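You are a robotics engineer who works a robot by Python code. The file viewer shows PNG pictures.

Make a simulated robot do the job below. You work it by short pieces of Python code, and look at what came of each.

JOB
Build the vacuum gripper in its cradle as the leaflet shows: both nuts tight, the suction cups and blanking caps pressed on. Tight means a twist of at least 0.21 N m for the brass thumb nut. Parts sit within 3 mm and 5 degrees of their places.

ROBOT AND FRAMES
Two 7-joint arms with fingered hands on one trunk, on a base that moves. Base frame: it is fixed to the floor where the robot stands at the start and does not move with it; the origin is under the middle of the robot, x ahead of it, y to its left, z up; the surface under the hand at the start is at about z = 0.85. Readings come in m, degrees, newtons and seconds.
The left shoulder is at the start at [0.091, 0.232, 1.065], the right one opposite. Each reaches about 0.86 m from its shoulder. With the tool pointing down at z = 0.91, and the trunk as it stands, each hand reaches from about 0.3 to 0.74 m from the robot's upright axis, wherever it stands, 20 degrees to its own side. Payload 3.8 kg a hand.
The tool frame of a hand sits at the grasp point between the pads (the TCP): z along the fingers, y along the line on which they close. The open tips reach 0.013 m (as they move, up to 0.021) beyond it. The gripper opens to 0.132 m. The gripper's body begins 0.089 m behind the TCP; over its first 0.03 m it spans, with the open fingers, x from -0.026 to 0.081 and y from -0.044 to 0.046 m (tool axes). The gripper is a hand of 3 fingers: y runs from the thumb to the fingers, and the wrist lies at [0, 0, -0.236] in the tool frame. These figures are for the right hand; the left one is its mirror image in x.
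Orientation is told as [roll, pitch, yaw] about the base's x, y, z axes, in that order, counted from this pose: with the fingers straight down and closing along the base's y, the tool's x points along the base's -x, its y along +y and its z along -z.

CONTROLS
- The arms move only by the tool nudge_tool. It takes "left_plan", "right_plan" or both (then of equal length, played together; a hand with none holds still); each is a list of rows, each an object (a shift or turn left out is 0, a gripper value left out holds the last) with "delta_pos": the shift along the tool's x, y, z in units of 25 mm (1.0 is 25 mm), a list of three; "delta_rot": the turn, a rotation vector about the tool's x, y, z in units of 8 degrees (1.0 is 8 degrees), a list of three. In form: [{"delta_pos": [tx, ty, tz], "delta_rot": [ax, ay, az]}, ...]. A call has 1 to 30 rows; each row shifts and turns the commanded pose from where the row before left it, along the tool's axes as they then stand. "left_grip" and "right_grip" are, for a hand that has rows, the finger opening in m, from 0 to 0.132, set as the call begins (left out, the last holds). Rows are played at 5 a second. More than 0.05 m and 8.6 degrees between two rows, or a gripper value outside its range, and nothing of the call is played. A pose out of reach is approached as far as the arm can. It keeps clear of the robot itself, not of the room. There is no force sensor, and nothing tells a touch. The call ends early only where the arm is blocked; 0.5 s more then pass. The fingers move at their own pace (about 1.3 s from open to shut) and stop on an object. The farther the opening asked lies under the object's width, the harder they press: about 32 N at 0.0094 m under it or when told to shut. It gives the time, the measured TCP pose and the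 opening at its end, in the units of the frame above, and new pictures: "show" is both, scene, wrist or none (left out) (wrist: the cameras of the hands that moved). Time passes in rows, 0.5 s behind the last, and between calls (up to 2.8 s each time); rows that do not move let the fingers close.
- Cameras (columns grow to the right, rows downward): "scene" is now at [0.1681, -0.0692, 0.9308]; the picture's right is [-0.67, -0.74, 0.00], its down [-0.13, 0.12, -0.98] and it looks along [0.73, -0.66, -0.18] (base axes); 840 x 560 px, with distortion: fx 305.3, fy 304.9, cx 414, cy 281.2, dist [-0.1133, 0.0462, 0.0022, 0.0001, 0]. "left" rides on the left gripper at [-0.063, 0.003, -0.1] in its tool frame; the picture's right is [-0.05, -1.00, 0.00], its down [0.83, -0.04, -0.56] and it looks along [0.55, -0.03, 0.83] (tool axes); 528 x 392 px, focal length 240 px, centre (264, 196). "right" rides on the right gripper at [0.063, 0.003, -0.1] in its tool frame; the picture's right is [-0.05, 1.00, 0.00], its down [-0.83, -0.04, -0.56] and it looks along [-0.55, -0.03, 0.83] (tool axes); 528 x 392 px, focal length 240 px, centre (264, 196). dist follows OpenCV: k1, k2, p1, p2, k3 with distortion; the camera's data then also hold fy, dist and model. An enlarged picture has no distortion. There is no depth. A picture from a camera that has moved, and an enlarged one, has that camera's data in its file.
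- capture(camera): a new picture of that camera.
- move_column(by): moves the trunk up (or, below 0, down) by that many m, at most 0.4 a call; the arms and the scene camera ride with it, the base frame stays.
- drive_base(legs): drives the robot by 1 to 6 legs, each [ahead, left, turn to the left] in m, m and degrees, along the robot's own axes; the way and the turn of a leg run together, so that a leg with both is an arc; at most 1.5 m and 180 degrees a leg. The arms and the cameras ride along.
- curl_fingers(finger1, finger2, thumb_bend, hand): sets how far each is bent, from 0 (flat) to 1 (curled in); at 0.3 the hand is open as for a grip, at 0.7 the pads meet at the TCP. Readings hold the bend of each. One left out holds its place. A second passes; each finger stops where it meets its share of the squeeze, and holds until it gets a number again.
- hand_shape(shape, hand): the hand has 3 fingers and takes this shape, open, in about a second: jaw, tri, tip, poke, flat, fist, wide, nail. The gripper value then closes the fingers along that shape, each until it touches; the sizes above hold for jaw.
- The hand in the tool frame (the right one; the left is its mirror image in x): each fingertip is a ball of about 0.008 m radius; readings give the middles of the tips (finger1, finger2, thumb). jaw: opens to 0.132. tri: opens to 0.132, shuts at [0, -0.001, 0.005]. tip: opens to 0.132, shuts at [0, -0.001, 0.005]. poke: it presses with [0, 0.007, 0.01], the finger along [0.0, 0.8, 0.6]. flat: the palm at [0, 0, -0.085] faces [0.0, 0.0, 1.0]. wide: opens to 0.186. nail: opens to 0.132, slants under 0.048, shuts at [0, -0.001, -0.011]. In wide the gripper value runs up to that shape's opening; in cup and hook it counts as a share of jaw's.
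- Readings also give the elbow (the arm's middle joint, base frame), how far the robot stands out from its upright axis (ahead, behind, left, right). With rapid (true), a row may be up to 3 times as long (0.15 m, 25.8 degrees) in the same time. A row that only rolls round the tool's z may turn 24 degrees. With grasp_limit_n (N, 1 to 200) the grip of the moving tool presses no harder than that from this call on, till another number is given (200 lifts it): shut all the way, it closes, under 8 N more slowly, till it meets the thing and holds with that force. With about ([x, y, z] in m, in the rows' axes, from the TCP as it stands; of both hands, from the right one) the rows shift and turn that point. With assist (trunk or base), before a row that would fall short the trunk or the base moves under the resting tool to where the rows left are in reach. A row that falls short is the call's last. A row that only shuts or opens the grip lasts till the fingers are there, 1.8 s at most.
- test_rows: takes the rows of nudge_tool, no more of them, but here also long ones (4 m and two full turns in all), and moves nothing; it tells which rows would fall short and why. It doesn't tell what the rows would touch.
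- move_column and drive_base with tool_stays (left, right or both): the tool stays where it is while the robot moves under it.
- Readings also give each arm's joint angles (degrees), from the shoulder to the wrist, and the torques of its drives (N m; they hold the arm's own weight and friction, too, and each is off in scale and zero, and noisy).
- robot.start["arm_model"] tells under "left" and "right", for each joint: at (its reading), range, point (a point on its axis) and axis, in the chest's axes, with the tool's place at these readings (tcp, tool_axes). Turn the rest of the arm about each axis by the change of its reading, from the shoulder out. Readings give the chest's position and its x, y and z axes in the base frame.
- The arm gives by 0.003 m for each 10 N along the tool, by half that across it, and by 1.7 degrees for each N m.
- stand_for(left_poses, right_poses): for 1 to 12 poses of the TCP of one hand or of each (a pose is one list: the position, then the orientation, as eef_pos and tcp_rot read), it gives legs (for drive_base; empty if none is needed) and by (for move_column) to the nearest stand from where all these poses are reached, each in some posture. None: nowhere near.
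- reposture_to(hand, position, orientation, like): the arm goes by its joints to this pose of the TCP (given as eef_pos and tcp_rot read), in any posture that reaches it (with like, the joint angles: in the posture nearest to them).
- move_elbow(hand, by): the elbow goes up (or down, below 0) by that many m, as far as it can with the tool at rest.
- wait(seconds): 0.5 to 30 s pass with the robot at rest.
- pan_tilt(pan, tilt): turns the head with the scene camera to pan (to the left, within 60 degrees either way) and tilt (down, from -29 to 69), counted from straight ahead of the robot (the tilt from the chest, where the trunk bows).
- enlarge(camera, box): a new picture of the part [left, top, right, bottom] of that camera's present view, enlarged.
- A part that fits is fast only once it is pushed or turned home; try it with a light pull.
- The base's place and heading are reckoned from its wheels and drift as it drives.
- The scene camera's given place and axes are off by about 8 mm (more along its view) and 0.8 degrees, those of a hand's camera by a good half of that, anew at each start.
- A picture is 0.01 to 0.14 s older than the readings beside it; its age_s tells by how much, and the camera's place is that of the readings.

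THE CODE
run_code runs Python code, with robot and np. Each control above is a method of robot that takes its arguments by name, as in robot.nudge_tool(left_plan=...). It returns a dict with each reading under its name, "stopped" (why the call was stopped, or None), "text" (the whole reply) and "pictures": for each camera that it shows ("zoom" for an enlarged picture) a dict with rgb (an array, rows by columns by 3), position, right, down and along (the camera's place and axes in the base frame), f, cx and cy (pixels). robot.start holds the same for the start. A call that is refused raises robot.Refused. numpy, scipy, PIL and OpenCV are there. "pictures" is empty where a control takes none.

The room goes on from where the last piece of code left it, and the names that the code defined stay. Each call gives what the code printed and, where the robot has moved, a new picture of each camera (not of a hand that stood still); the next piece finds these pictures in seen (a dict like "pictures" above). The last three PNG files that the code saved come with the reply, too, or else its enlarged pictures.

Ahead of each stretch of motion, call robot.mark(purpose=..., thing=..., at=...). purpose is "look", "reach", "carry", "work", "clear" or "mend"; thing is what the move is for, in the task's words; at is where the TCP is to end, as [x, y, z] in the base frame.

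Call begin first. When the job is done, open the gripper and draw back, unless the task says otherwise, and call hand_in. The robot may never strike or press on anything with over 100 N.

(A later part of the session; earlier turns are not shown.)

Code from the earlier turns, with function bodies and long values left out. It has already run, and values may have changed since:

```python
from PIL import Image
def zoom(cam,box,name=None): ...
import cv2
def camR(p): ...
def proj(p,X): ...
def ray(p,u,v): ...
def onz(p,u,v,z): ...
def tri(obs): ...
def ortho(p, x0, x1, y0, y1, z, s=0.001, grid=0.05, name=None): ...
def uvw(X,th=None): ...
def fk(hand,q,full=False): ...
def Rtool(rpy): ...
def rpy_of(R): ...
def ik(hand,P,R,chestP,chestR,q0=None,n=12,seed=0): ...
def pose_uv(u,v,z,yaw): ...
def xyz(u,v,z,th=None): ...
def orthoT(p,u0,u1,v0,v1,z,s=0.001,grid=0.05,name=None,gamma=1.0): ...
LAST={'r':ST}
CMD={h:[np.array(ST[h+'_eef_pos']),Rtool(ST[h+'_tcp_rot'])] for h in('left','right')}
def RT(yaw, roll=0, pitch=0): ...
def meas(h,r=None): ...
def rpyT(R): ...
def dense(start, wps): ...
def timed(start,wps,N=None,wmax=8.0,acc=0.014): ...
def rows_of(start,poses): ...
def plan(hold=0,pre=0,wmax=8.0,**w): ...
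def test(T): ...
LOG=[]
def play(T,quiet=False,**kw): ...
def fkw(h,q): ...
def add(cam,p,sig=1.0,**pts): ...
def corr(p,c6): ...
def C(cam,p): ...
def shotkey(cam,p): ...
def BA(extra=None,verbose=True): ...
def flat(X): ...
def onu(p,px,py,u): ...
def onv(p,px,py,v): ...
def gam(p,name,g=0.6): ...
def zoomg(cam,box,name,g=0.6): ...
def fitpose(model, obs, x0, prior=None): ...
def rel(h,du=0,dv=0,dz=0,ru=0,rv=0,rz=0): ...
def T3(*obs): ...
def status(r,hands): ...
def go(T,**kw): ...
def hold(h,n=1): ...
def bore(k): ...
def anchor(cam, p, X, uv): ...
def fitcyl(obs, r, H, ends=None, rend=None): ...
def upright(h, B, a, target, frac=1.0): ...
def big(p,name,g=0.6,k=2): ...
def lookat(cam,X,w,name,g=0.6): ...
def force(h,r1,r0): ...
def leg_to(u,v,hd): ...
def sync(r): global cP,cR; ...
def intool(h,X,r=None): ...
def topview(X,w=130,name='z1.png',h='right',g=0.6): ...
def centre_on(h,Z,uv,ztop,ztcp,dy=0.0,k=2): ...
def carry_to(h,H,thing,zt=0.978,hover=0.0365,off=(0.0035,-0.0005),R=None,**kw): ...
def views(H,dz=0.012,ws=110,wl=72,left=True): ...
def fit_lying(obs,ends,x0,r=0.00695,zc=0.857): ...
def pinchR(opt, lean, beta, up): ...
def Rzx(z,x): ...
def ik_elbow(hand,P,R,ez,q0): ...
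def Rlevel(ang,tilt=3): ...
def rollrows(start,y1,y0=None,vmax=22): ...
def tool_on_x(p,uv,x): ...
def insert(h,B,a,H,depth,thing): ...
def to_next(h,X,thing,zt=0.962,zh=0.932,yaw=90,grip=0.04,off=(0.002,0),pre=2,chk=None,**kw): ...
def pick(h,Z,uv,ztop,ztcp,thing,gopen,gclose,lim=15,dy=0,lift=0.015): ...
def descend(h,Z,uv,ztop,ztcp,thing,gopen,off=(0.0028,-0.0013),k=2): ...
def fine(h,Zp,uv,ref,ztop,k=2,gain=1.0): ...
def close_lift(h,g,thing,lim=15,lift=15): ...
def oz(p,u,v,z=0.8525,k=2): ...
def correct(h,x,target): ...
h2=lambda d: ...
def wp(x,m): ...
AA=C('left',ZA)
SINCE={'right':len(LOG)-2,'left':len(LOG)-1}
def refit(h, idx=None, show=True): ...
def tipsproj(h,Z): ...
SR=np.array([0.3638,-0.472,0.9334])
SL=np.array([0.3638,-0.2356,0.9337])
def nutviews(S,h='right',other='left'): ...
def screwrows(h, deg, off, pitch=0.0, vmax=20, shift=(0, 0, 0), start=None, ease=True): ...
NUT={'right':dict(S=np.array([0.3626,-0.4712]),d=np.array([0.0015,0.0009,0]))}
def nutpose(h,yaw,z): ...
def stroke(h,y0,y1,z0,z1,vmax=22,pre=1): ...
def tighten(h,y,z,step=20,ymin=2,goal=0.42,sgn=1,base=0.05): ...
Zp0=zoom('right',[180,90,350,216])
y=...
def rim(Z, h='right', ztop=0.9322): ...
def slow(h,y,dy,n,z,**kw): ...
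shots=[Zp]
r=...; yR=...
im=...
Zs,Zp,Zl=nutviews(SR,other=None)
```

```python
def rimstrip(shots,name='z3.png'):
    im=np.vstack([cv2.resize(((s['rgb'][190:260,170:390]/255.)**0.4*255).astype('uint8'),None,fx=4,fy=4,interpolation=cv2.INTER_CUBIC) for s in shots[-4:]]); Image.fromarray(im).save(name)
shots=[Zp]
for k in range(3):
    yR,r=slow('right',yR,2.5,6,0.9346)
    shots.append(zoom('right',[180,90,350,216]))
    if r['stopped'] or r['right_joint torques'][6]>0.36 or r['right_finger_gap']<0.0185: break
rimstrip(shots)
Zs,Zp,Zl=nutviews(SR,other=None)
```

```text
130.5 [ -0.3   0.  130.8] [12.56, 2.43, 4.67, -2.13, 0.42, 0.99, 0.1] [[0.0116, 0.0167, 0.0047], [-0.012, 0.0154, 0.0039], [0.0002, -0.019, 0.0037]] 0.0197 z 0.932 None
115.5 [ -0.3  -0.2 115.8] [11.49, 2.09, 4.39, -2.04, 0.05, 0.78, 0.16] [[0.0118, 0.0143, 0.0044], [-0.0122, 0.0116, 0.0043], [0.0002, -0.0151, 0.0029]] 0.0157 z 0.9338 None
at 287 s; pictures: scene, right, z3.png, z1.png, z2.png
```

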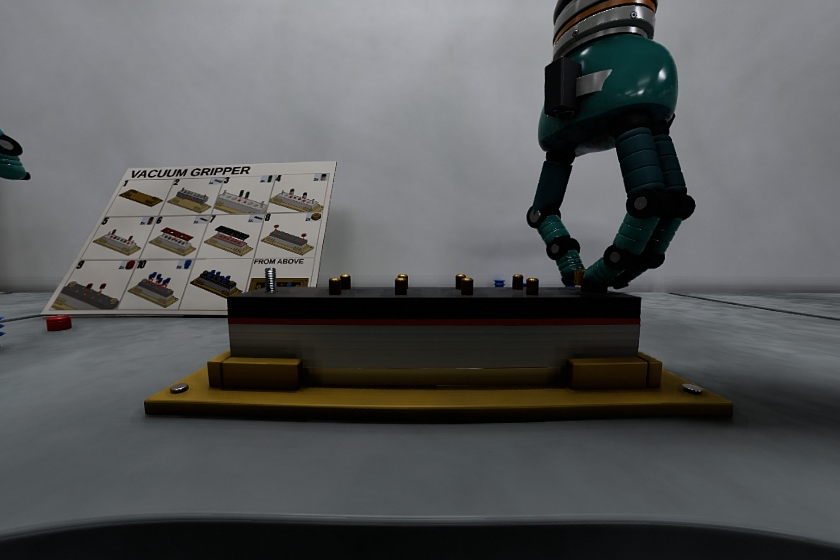

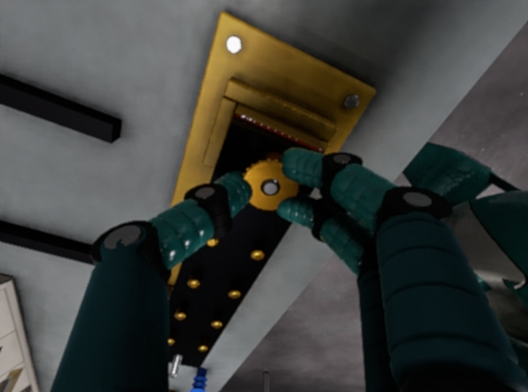

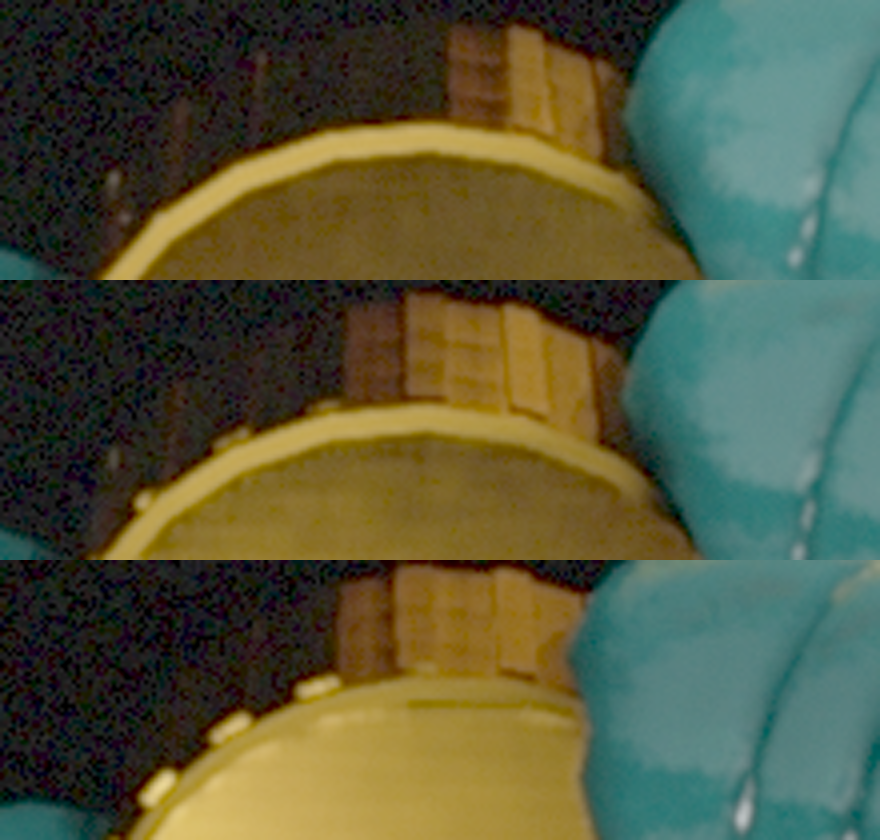

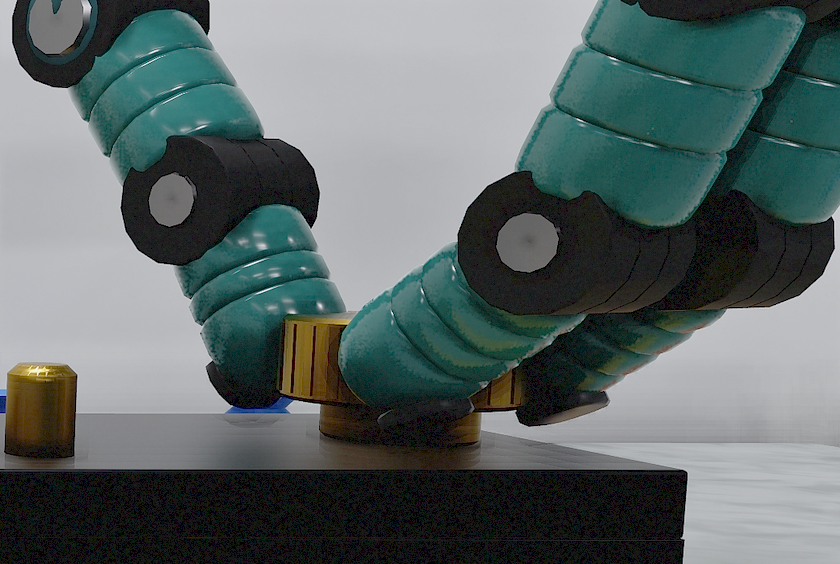

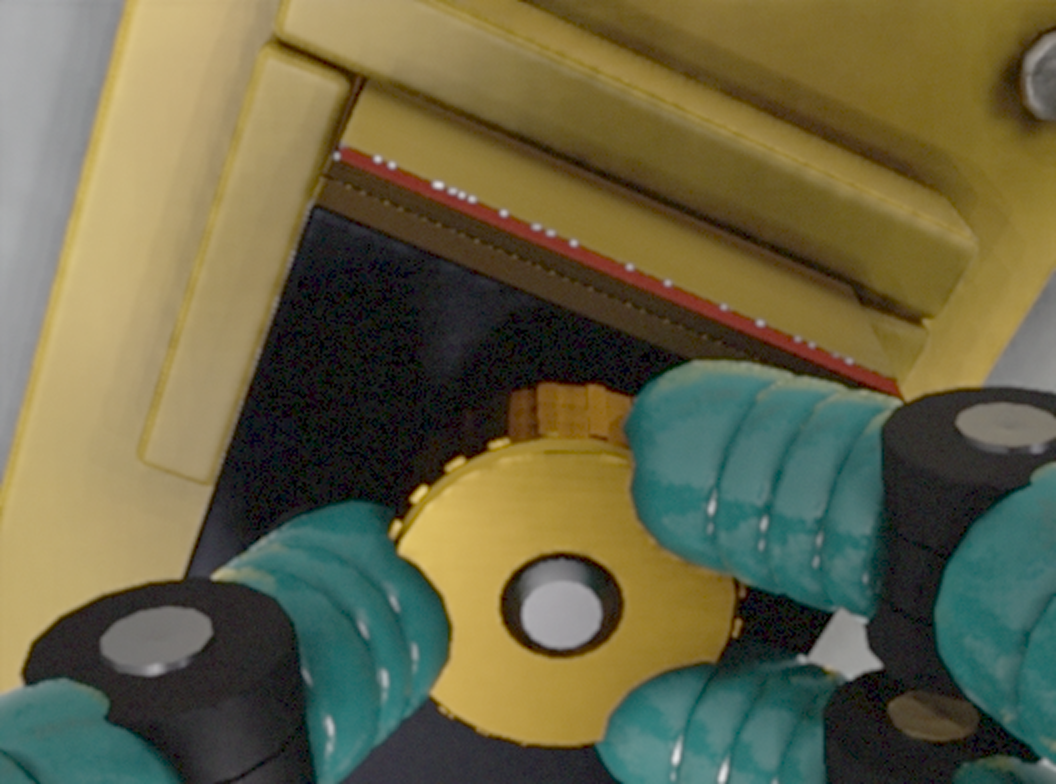

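```python
NUT['right']['S']=np.array([0.3623,-0.4711]); NUT['right']['d']=np.array([0.0020,0.0012,0])
robot.mark(purpose='work',thing='thumb nut',at=list(CMD['right'][0]))
T=stroke('right',yR,160,0.9346,0.9344,vmax=20,pre=2)
r=go(T,right_grip=0.034); yR=160; rfree=r
r=play(hold('right'),right_grip=0.016,grasp_limit_n=18)
shots=[zoom('right',[180,90,350,216])]
for k in range(3):
    yR,r=slow('right',yR,2.5,6,0.9344)
    shots.append(zoom('right',[180,90,350,216]))
    if r['stopped'] or r['right_joint torques'][6]>0.36 or r['right_finger_gap']<0.0195: break
rimstrip(shots)
Zs,Zp,Zl=nutviews(SR,other=None)
```

```text
right t 289.6 uvz [ 0.3603 -0.4686  0.9321] rpy [  0.    0.  160.2] | meas-cmd mm [-0.5  0.7 -2.3] deg [ 0.   0.  -0.2] gap 0.0341
   q [135.9, 69.2, -83.7, 123.9, -67.3, 85.5, 12.7] tq [12.21, 1.33, 5.23, -2.16, 0.07, 0.17, 0.09] 
   tips [[0.011, 0.0248, 0.0054], [-0.0114, 0.0251, 0.0046], [0.0005, -0.025, 0.0037]] bend [0.6, 0.6, 0.59]
right t 290.9 uvz [ 0.3601 -0.4683  0.9319] rpy [  0.    0.  160.1] | meas-cmd mm [-0.8  1.  -2.5] deg [ 0.   0.  -0.1] gap 0.0218
   q [136.0, 69.2, -83.8, 123.9, -67.4, 85.4, 12.9] tq [12.05, 2.0, 5.33, -2.46, -0.1, 0.36, 0.02] 
   tips [[0.0119, 0.0185, 0.0058], [-0.0131, 0.0141, 0.004], [-0.0002, -0.0187, 0.0028]] bend [0.64, 0.67, 0.63]
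145.0 [  0.3  -0.1 145.2] [12.61, 2.6, 5.52, -3.66, -0.76, 0.8, 0.21] [[0.0115, 0.0189, 0.0049], [-0.0131, 0.0141, 0.004], [0.0, -0.0182, 0.0035]] 0.0207 z 0.9344 None
130.0 [  0.2  -0.3 130.4] [11.9, 2.64, 4.6, -2.79, -0.07, 0.6, 0.17] [[0.0123, 0.017, 0.0047], [-0.012, 0.0151, 0.0041], [0.0, -0.0182, 0.0035]] 0.0212 z 0.9328 None
115.0 [  0.1   0.  115.2] [12.43, 1.33, 5.73, -2.82, -0.01, 0.1, 0.23] [[0.0123, 0.017, 0.0047], [-0.012, 0.0161, 0.0039], [0.0, -0.0182, 0.0035]] 0.0212 z 0.9338 None
at 296 s; pictures: scene, right, z3.png, z1.png, z2.png
```

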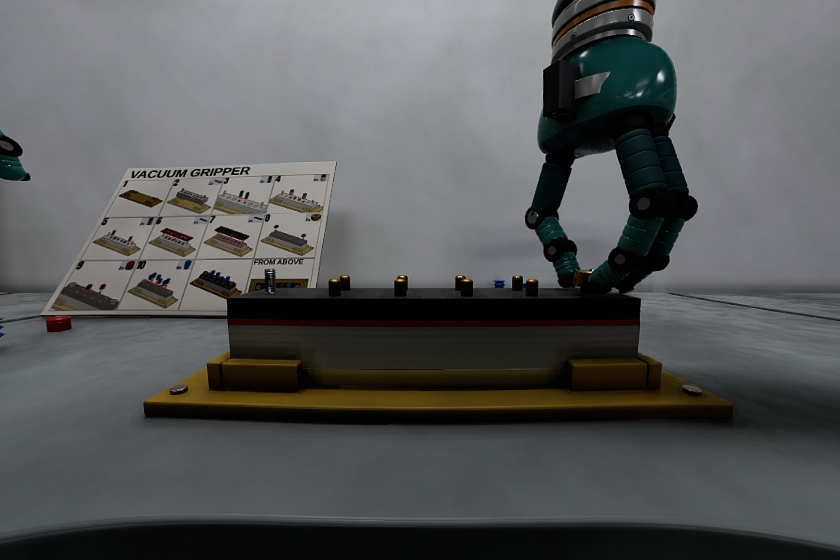

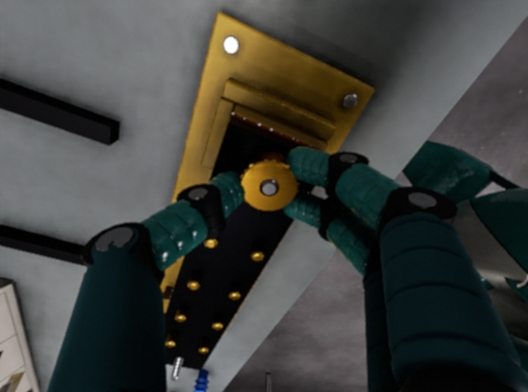

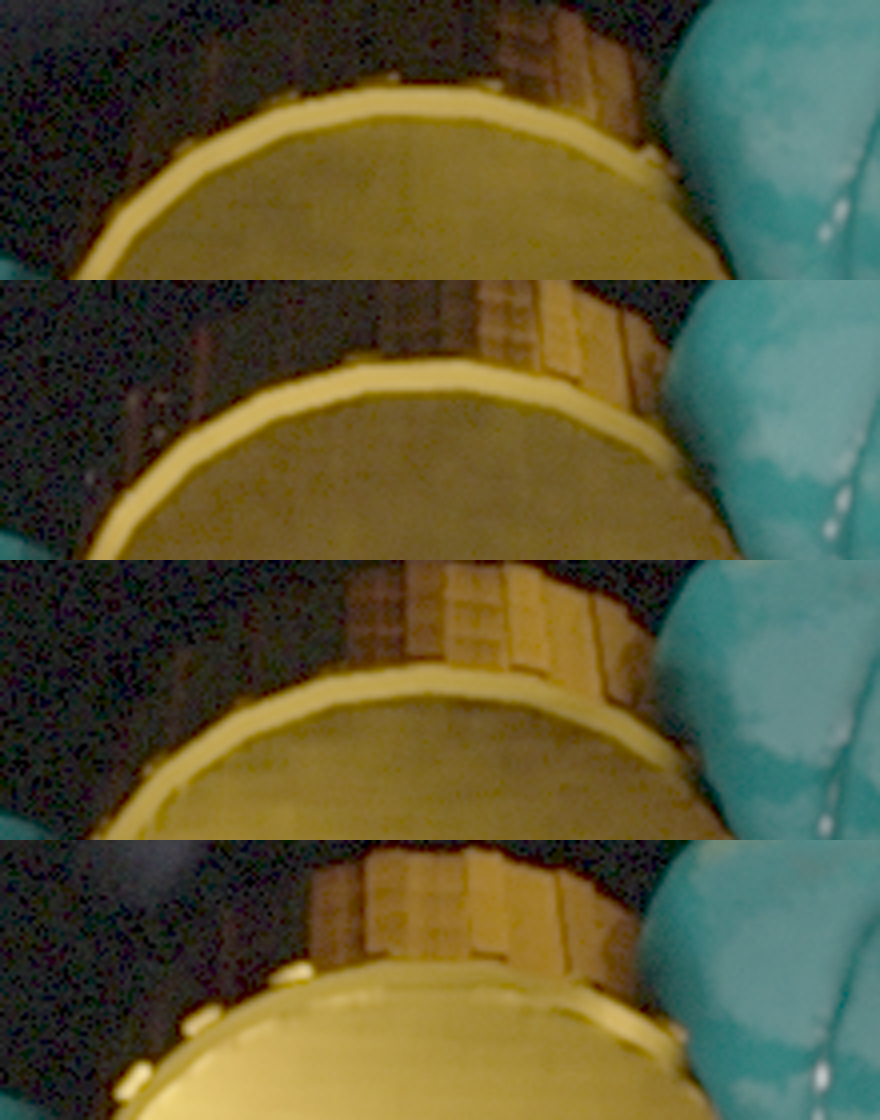

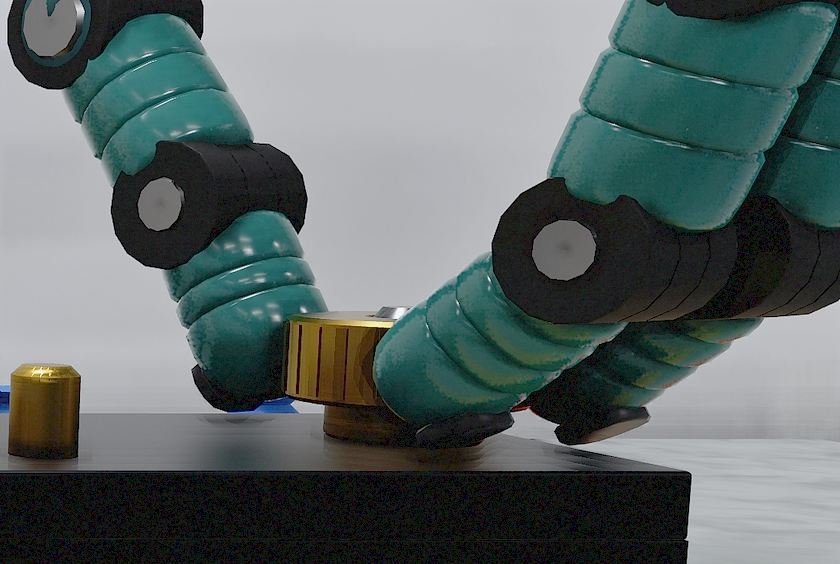

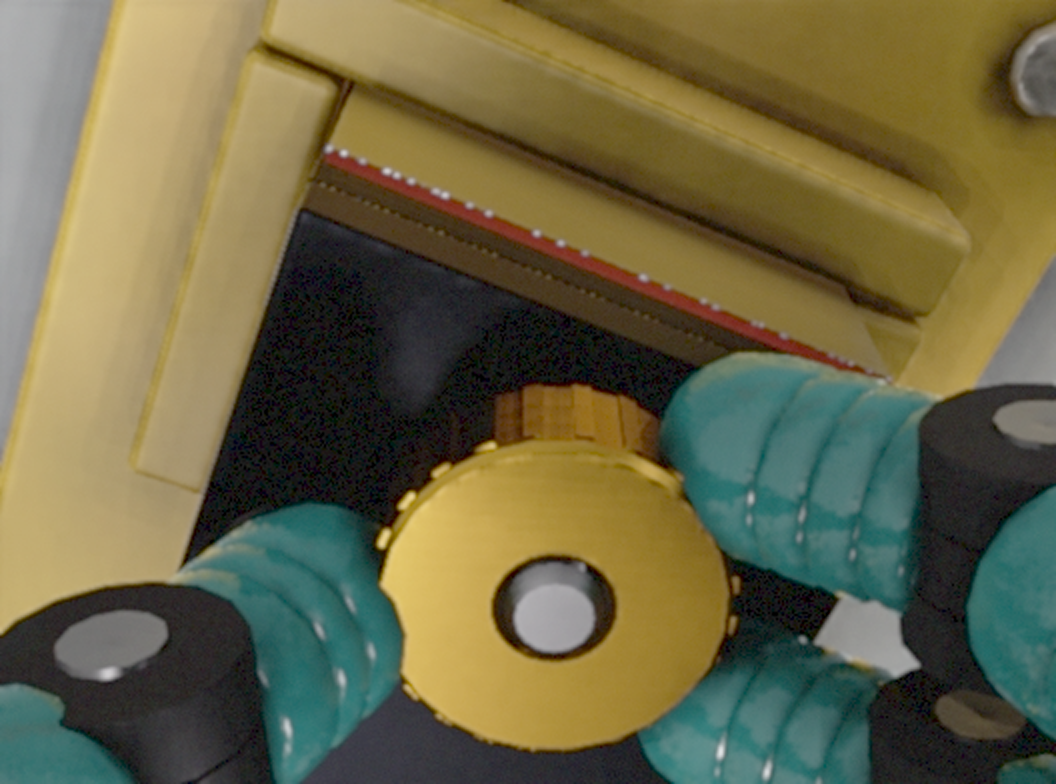

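```python
shots=[Zp]
for k in range(3):
    yR,r=slow('right',yR,2.5,6,0.9344)
    shots.append(zoom('right',[180,90,350,216]))
    if r['stopped'] or r['right_joint torques'][6]>0.40 or r['right_finger_gap']<0.0195: break
rimstrip(shots)
Zs,Zp,Zl=nutviews(SR,other=None)
```

```text
100.0 [  0.1  -0.1 100.5] [13.07, 1.68, 5.39, -2.53, 0.6, 0.23, 0.36] [[0.0122, 0.0161, 0.0043], [-0.0124, 0.0161, 0.0048], [0.0, -0.0182, 0.0035]] 0.0209 z 0.9338 None
85.0 [ 0.2  0.1 85.6] [12.18, 0.38, 5.82, -2.99, -0.09, -0.63, 0.31] [[0.0122, 0.0161, 0.0043], [-0.0123, 0.0176, 0.0052], [0.0, -0.0182, 0.0035]] 0.0211 z 0.9331 None
70.0 [ 0.1  0.2 70.3] [13.46, 1.04, 6.23, -4.06, -0.3, -1.06, 0.34] [[0.0119, 0.0149, 0.0038], [-0.0119, 0.0182, 0.0048], [0.0, -0.0182, 0.0035]] 0.0208 z 0.9342 None
at 301 s; pictures: scene, right, z3.png, z1.png, z2.png
```

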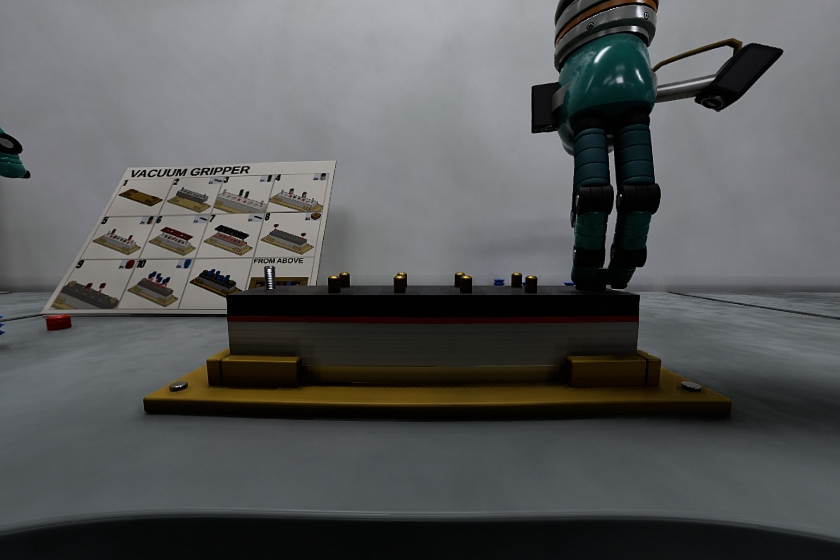

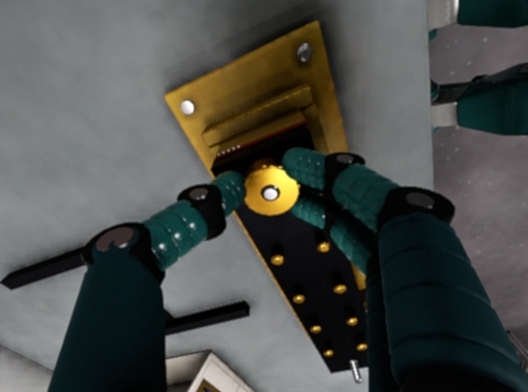

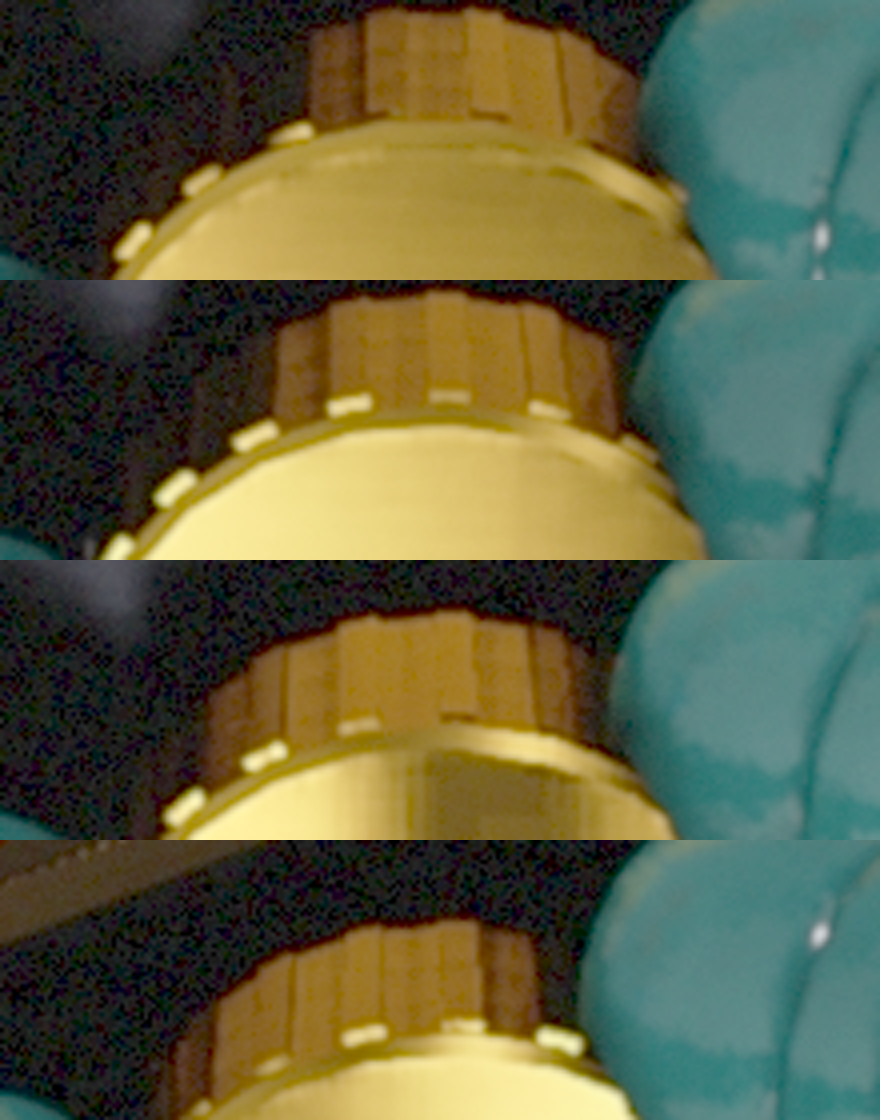

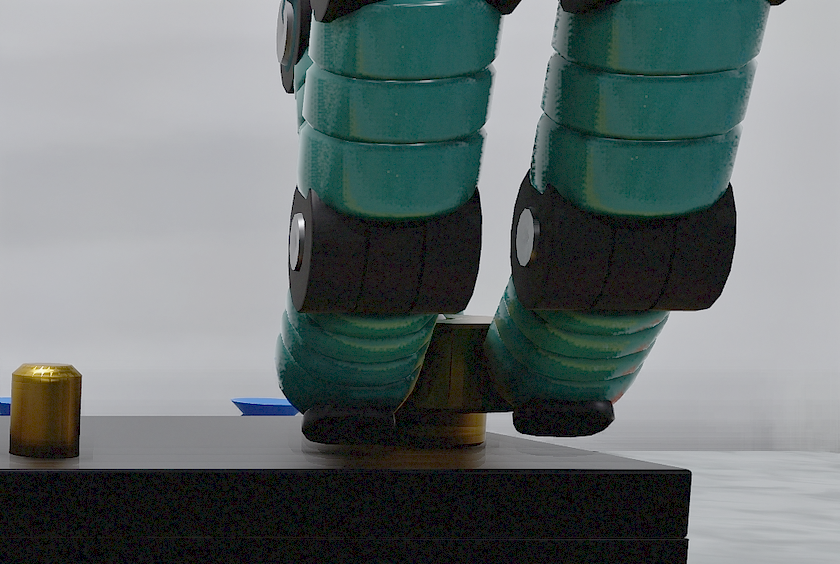

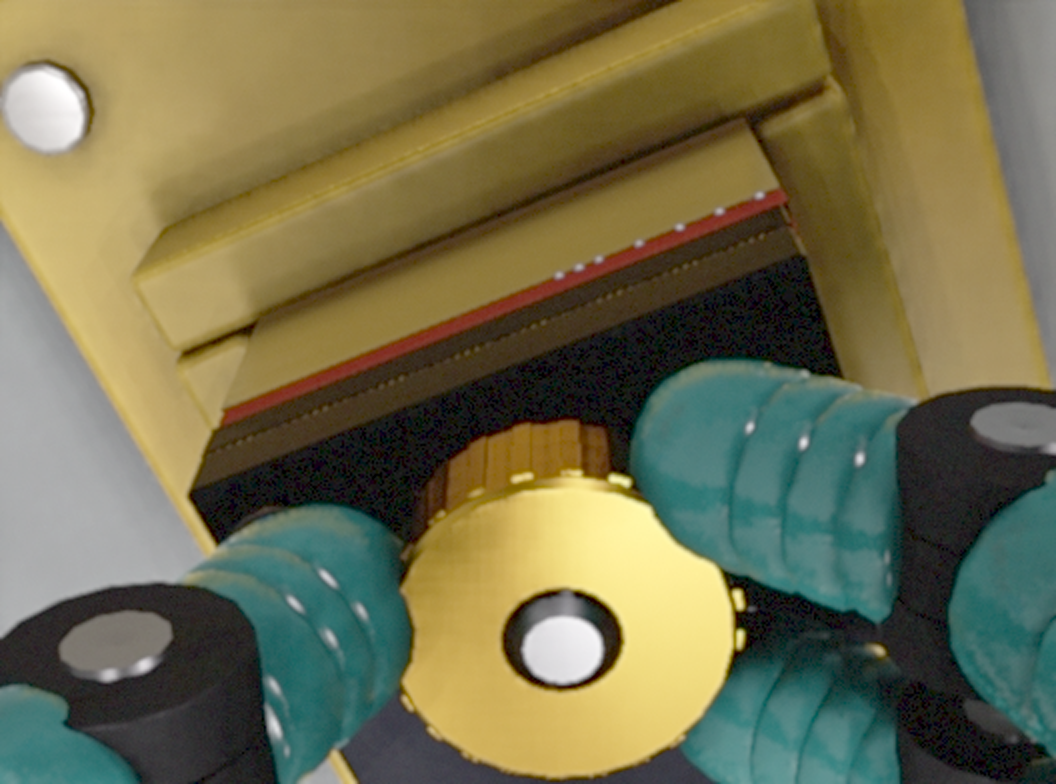

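```python
NA=np.array([0.3302,0.0824,0.8655])
tgR=xyz(0.364,-0.50,1.02); tgL=xyz(NA[0]+0.0015,NA[1],0.905)
robot.mark(purpose='reach',thing='second thumb nut',at=list(tgL))
PR=uvw(CMD['right'][0])
T=plan(pre=2,right=[(xyz(PR[0],PR[1],0.965),CMD['right'][1],0.015,0.015),(tgR,RT(90),0.03)],left=[(tgL+[0,0,0.04],RT(90),0.03,0.02),(tgL,RT(90),0.02)])
print(len(T['left']))
SINCE['right']=len(LOG); SINCE['left']=len(LOG)
r=go(T,right_grip=0.046,left_grip=0.046,grasp_limit_n=200)
Zn=topview(NA,110,'z1.png',h='left')
Zs=lookat('scene',np.array([0.35,-0.44,0.91]),200,'z2.png',0.45)
p=robot.capture(camera='right')['pictures']['right']; big(p,'r.png',0.5)
```

```text
9
right t 305.4 uvz [ 0.364  -0.4986  1.0206] rpy [ 0.1 -0.1 89.7] | meas-cmd mm [-0.   1.4  0.6] deg [-0.1 -0.1  0.3] gap 0.0475
   q [148.8, 74.7, -87.0, 116.7, -56.6, 93.1, 73.6] tq [10.45, -0.14, 4.77, -2.85, -0.06, 0.07, 0.06] 
   tips [[0.0122, 0.03, 0.0045], [-0.0121, 0.0308, 0.0053], [0.0003, -0.0311, 0.0043]] bend [0.56, 0.56, 0.56]
left t 305.4 uvz [0.3315 0.0814 0.905 ] rpy [ 0.2  0.  90.4] | meas-cmd mm [-0.2 -1.   0. ] deg [-0.2  0.  -0.4] gap 0.0461
   q [123.5, 120.3, -88.5, 122.0, -74.0, 89.5, 28.2] tq [5.43, -0.07, 5.22, -0.24, -0.17, -0.03, -0.12] 
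   tips [[-0.0121, 0.0315, 0.0047], [0.0132, 0.0313, 0.0052], [0.0008, -0.0318, 0.0038]] bend [0.56, 0.56, 0.56]
at 305 s; pictures: scene, right, left, z1.png, z2.png, r.png
```

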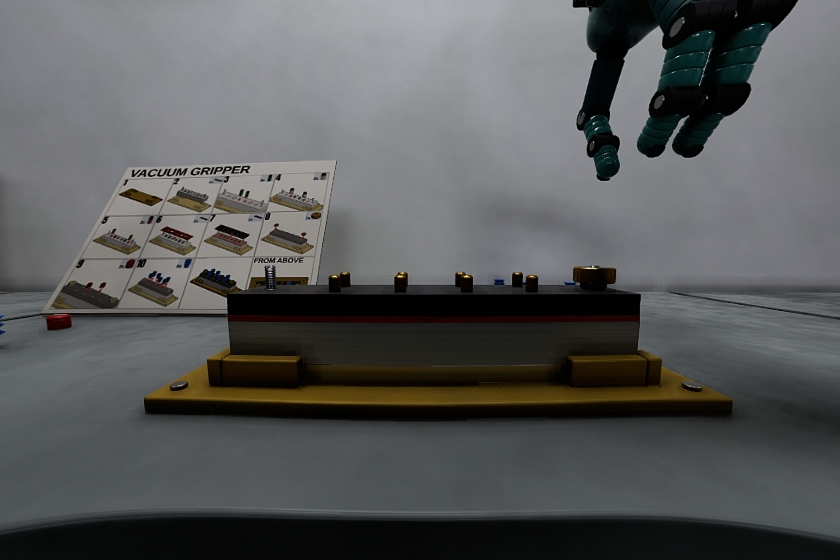

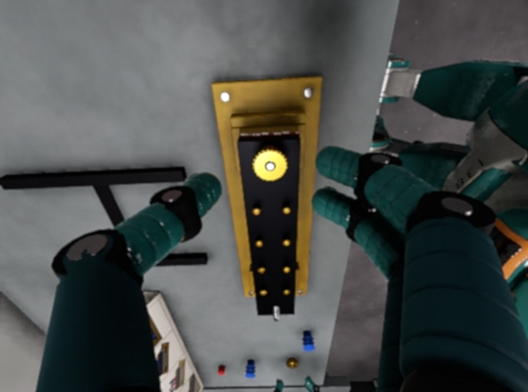

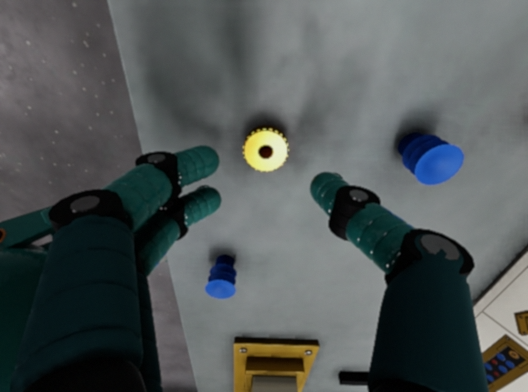

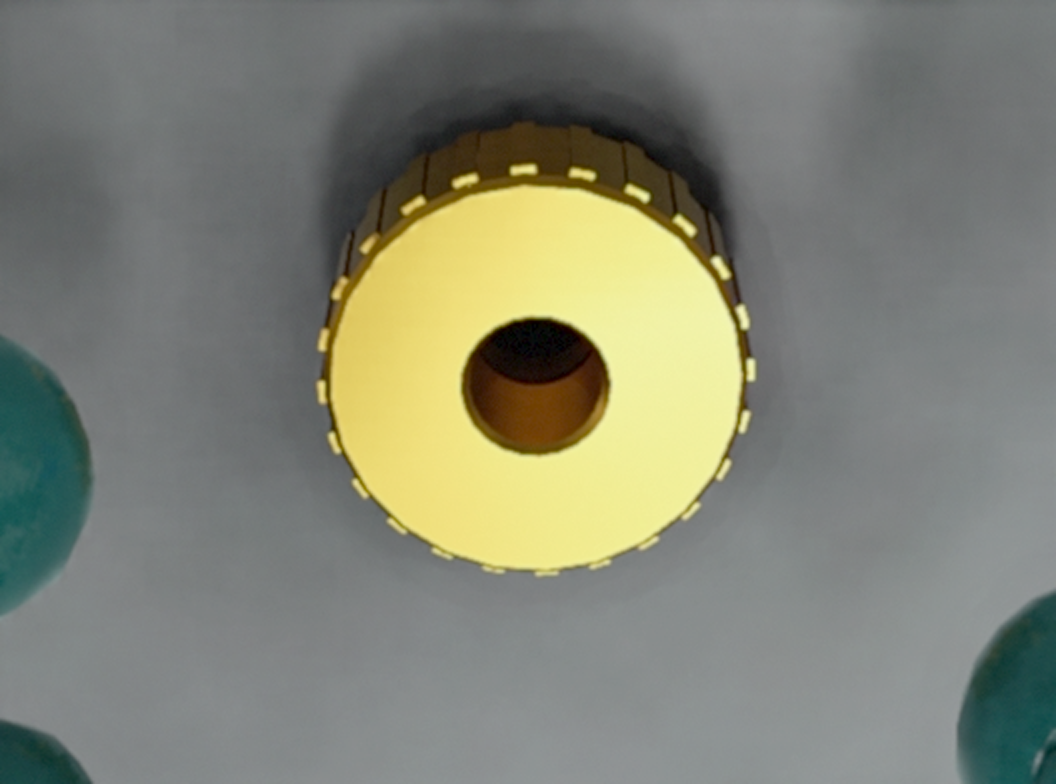

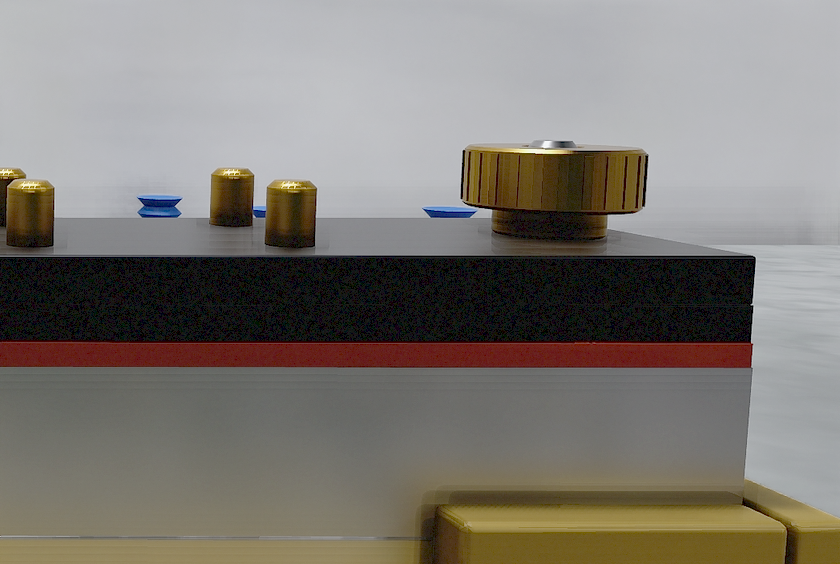

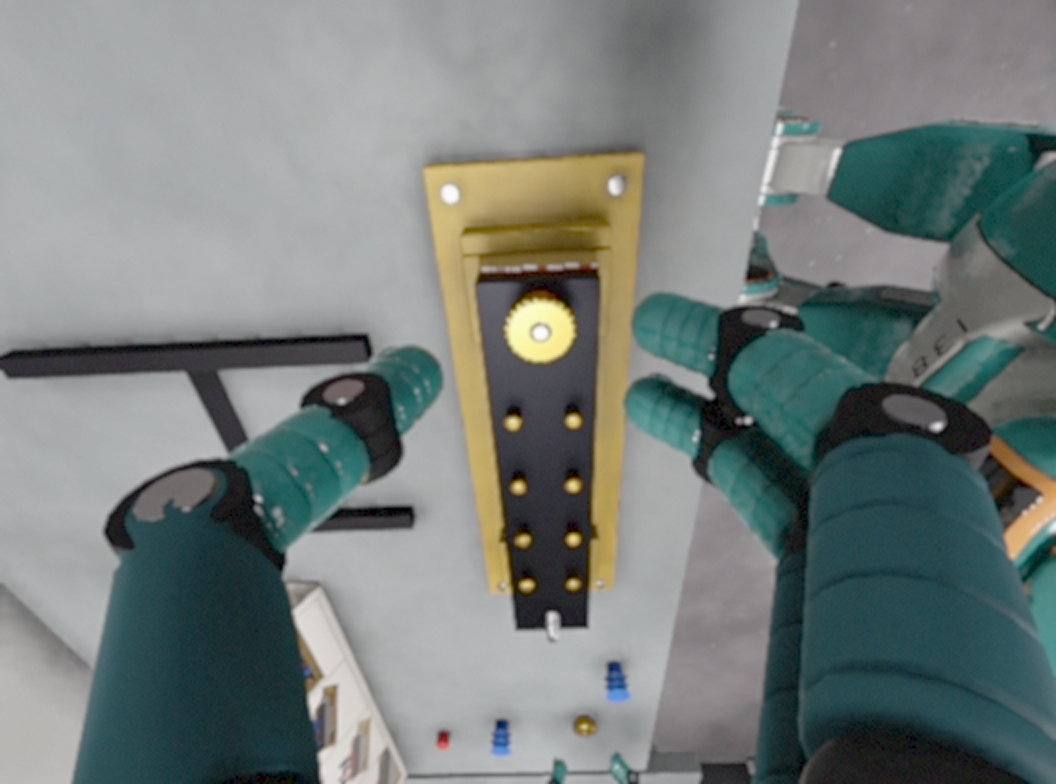

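```python
refit('left')
An=C('left',Zn)
X=uvw(onz(An,536/2,387/2,0.8652)); print(X,np.linalg.norm(onz(An,326/2,375/2,0.8652)-onz(An,746/2,375/2,0.8652)))
X2,e=tri([(An,536/2,387/2),(AA,491/2,427/2)]); print(uvw(X2),e)
pL1=robot.capture(camera='left')['pictures']['left']
Zc1=zoom('left',[380,110,500,199]); Zc2=zoom('left',[170,235,280,317])
tg=xyz(X[0]+0.0013,X[1],0.8672)
robot.mark(purpose='reach',thing='second thumb nut',at=list(tg))
r0=LAST['r']
r=go(plan(left=[(tg+[0,0,0.012],RT(90),0.012,0.004),(tg,RT(90),0.005)]),left_grip=0.04)
print(force('left',r,r0))
Zp=zoom('left',[178,110,348,236]); big(Zp,'z1.png')
print(tipsproj('left',Zp))
Zr=lookat('right',NA,88,'z2.png',0.5)
```

```text
refit left [-0.2 -1.   0. ] [-0.    0.2   0.39] rms 0.0
[0.331  0.0827 0.8652] 0.027672754733136344
[0.3306 0.0826 0.8654] [array([-3.2,  0.9]), array([ 2.6, -0.8])]
left t 306.9 uvz [0.3316 0.0823 0.8696] rpy [-0.4  0.  89.8] | meas-cmd mm [-0.7 -0.4  2.4] deg [0.4 0.  0.2] gap 0.0391
   q [119.4, 120.1, -91.7, 123.7, -77.4, 82.2, 27.9] tq [4.79, 1.58, 5.29, 0.56, -0.23, -0.16, -0.04] 
   tips [[-0.0119, 0.0286, 0.005], [0.0121, 0.0283, 0.0053], [0.0003, -0.0292, 0.0041]] bend [0.58, 0.58, 0.58]
[-0.  -0.1 -0.5]
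[array([167., 290.]), array([193., 550.]), array([893., 473.])]
at 307 s; pictures: scene, left, z1.png, z2.png
```

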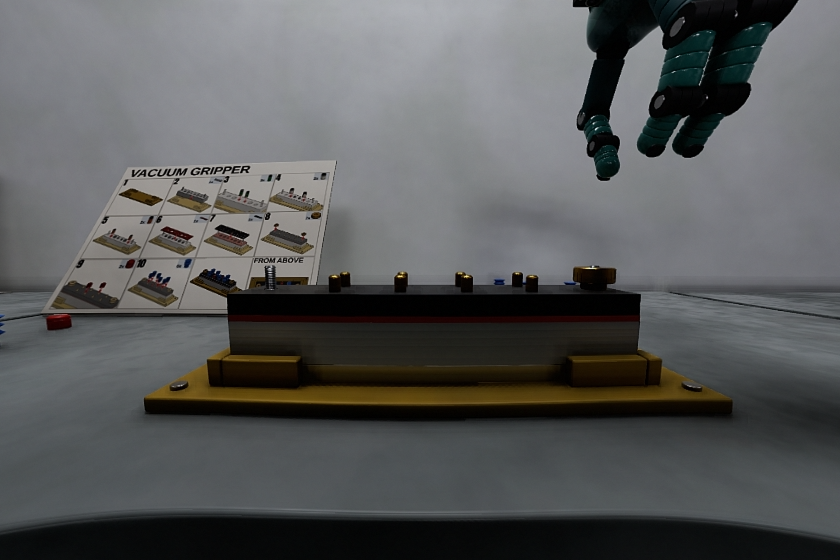

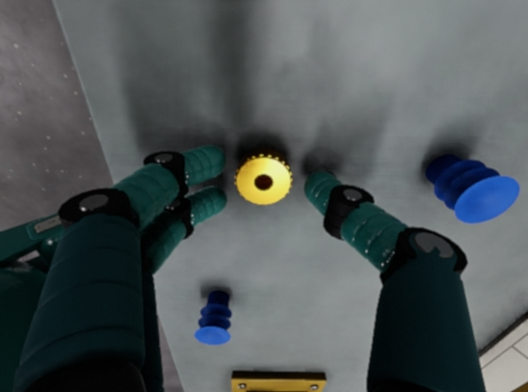

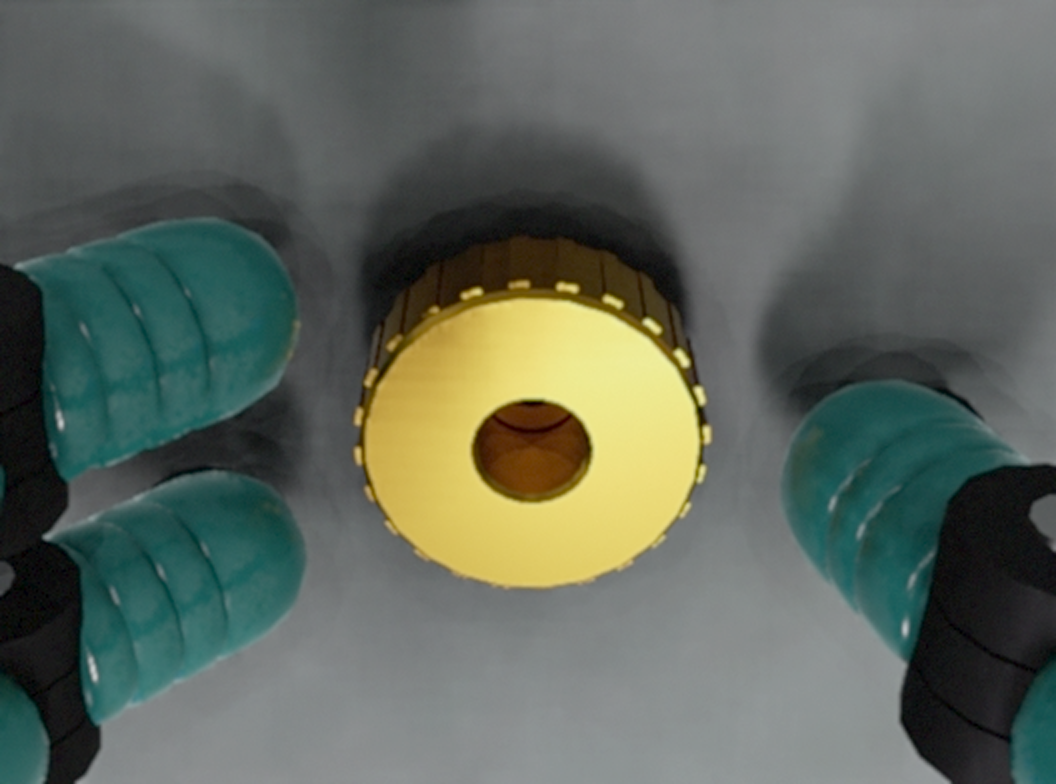

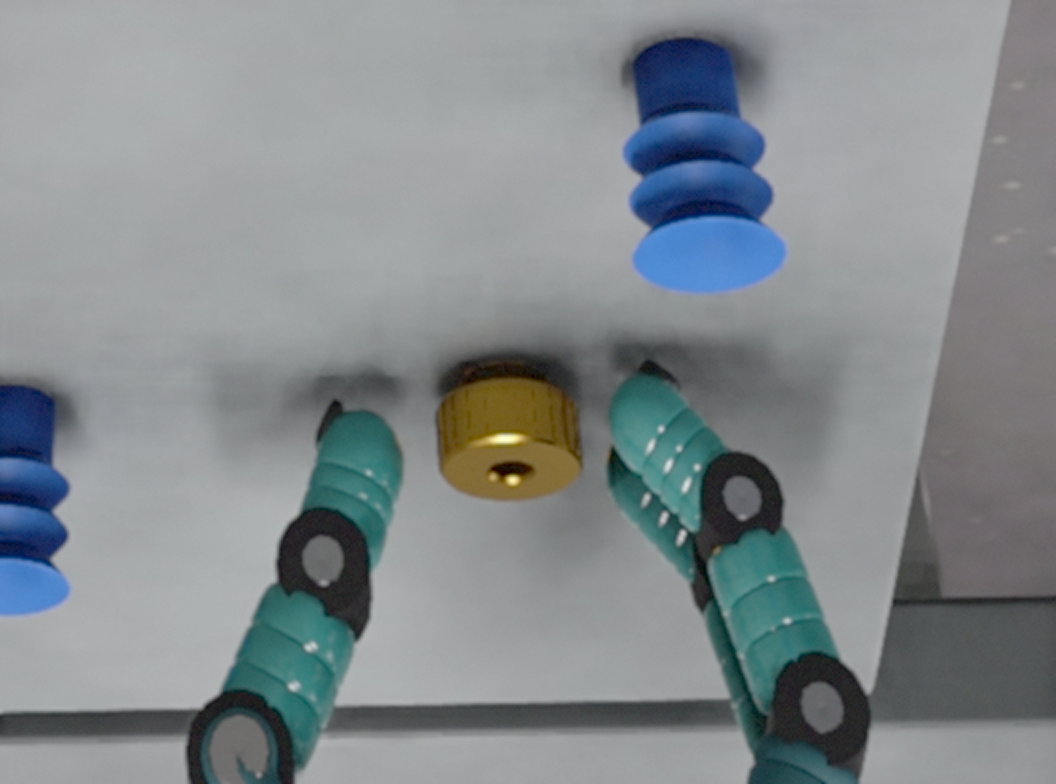

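```python
r=go(plan(left=[rel('left',1.0,0,-1.6)+(0.002,)]))
r=play(hold('left'),left_grip=0.016,grasp_limit_n=16)
robot.mark(purpose='carry',thing='second thumb nut',at=list(xyz(SL[0],SL[1],0.955)))
r=go(plan(left=[rel('left',0,0,22)+(0.01,)]))
Zp=zoom('left',[178,110,348,236]); big(Zp,'z1.png')
Zr=lookat('right',NA+[0,0,0.012],88,'z2.png',0.5)
```

```text
left t 307.6 uvz [0.3334 0.0823 0.8649] rpy [-0.4  0.  89.9] | meas-cmd mm [ 0.1 -0.3 -0.7] deg [0.4 0.  0.1] gap 0.0391
   q [119.1, 119.9, -91.9, 123.6, -77.6, 81.8, 27.9] tq [4.78, 0.96, 5.0, 0.2, -0.27, -0.12, -0.09] 
   tips [[-0.0119, 0.0286, 0.005], [0.0121, 0.0283, 0.0053], [0.0003, -0.0292, 0.0041]] bend [0.58, 0.58, 0.58]
left t 309.1 uvz [0.3334 0.0824 0.8647] rpy [-0.4  0.  89.9] | meas-cmd mm [ 0.1 -0.2 -0.9] deg [0.4 0.  0.1] gap 0.0225
   q [119.1, 120.0, -91.9, 123.6, -77.6, 81.8, 27.9] tq [5.14, 0.74, 5.12, 0.02, -0.19, -0.08, -0.06] 
   tips [[-0.0113, 0.0188, 0.005], [0.0116, 0.0159, 0.0035], [-0.0006, -0.0192, 0.0025]] bend [0.64, 0.65, 0.63]
left t 310.2 uvz [0.3336 0.0837 0.8897] rpy [-0.4  0.  89.9] | meas-cmd mm [0.3 1.  2.1] deg [0.4 0.  0.1] gap 0.0211
   q [125.6, 120.2, -94.0, 122.5, -76.4, 86.3, 27.7] tq [4.71, -1.1, 5.66, -0.07, -0.19, 0.02, -0.09] 
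   tips [[-0.0119, 0.0176, 0.005], [0.0126, 0.0149, 0.0037], [0.0003, -0.0171, 0.0034]] bend [0.64, 0.66, 0.63]
at 310 s; pictures: scene, left, z1.png, z2.png
```

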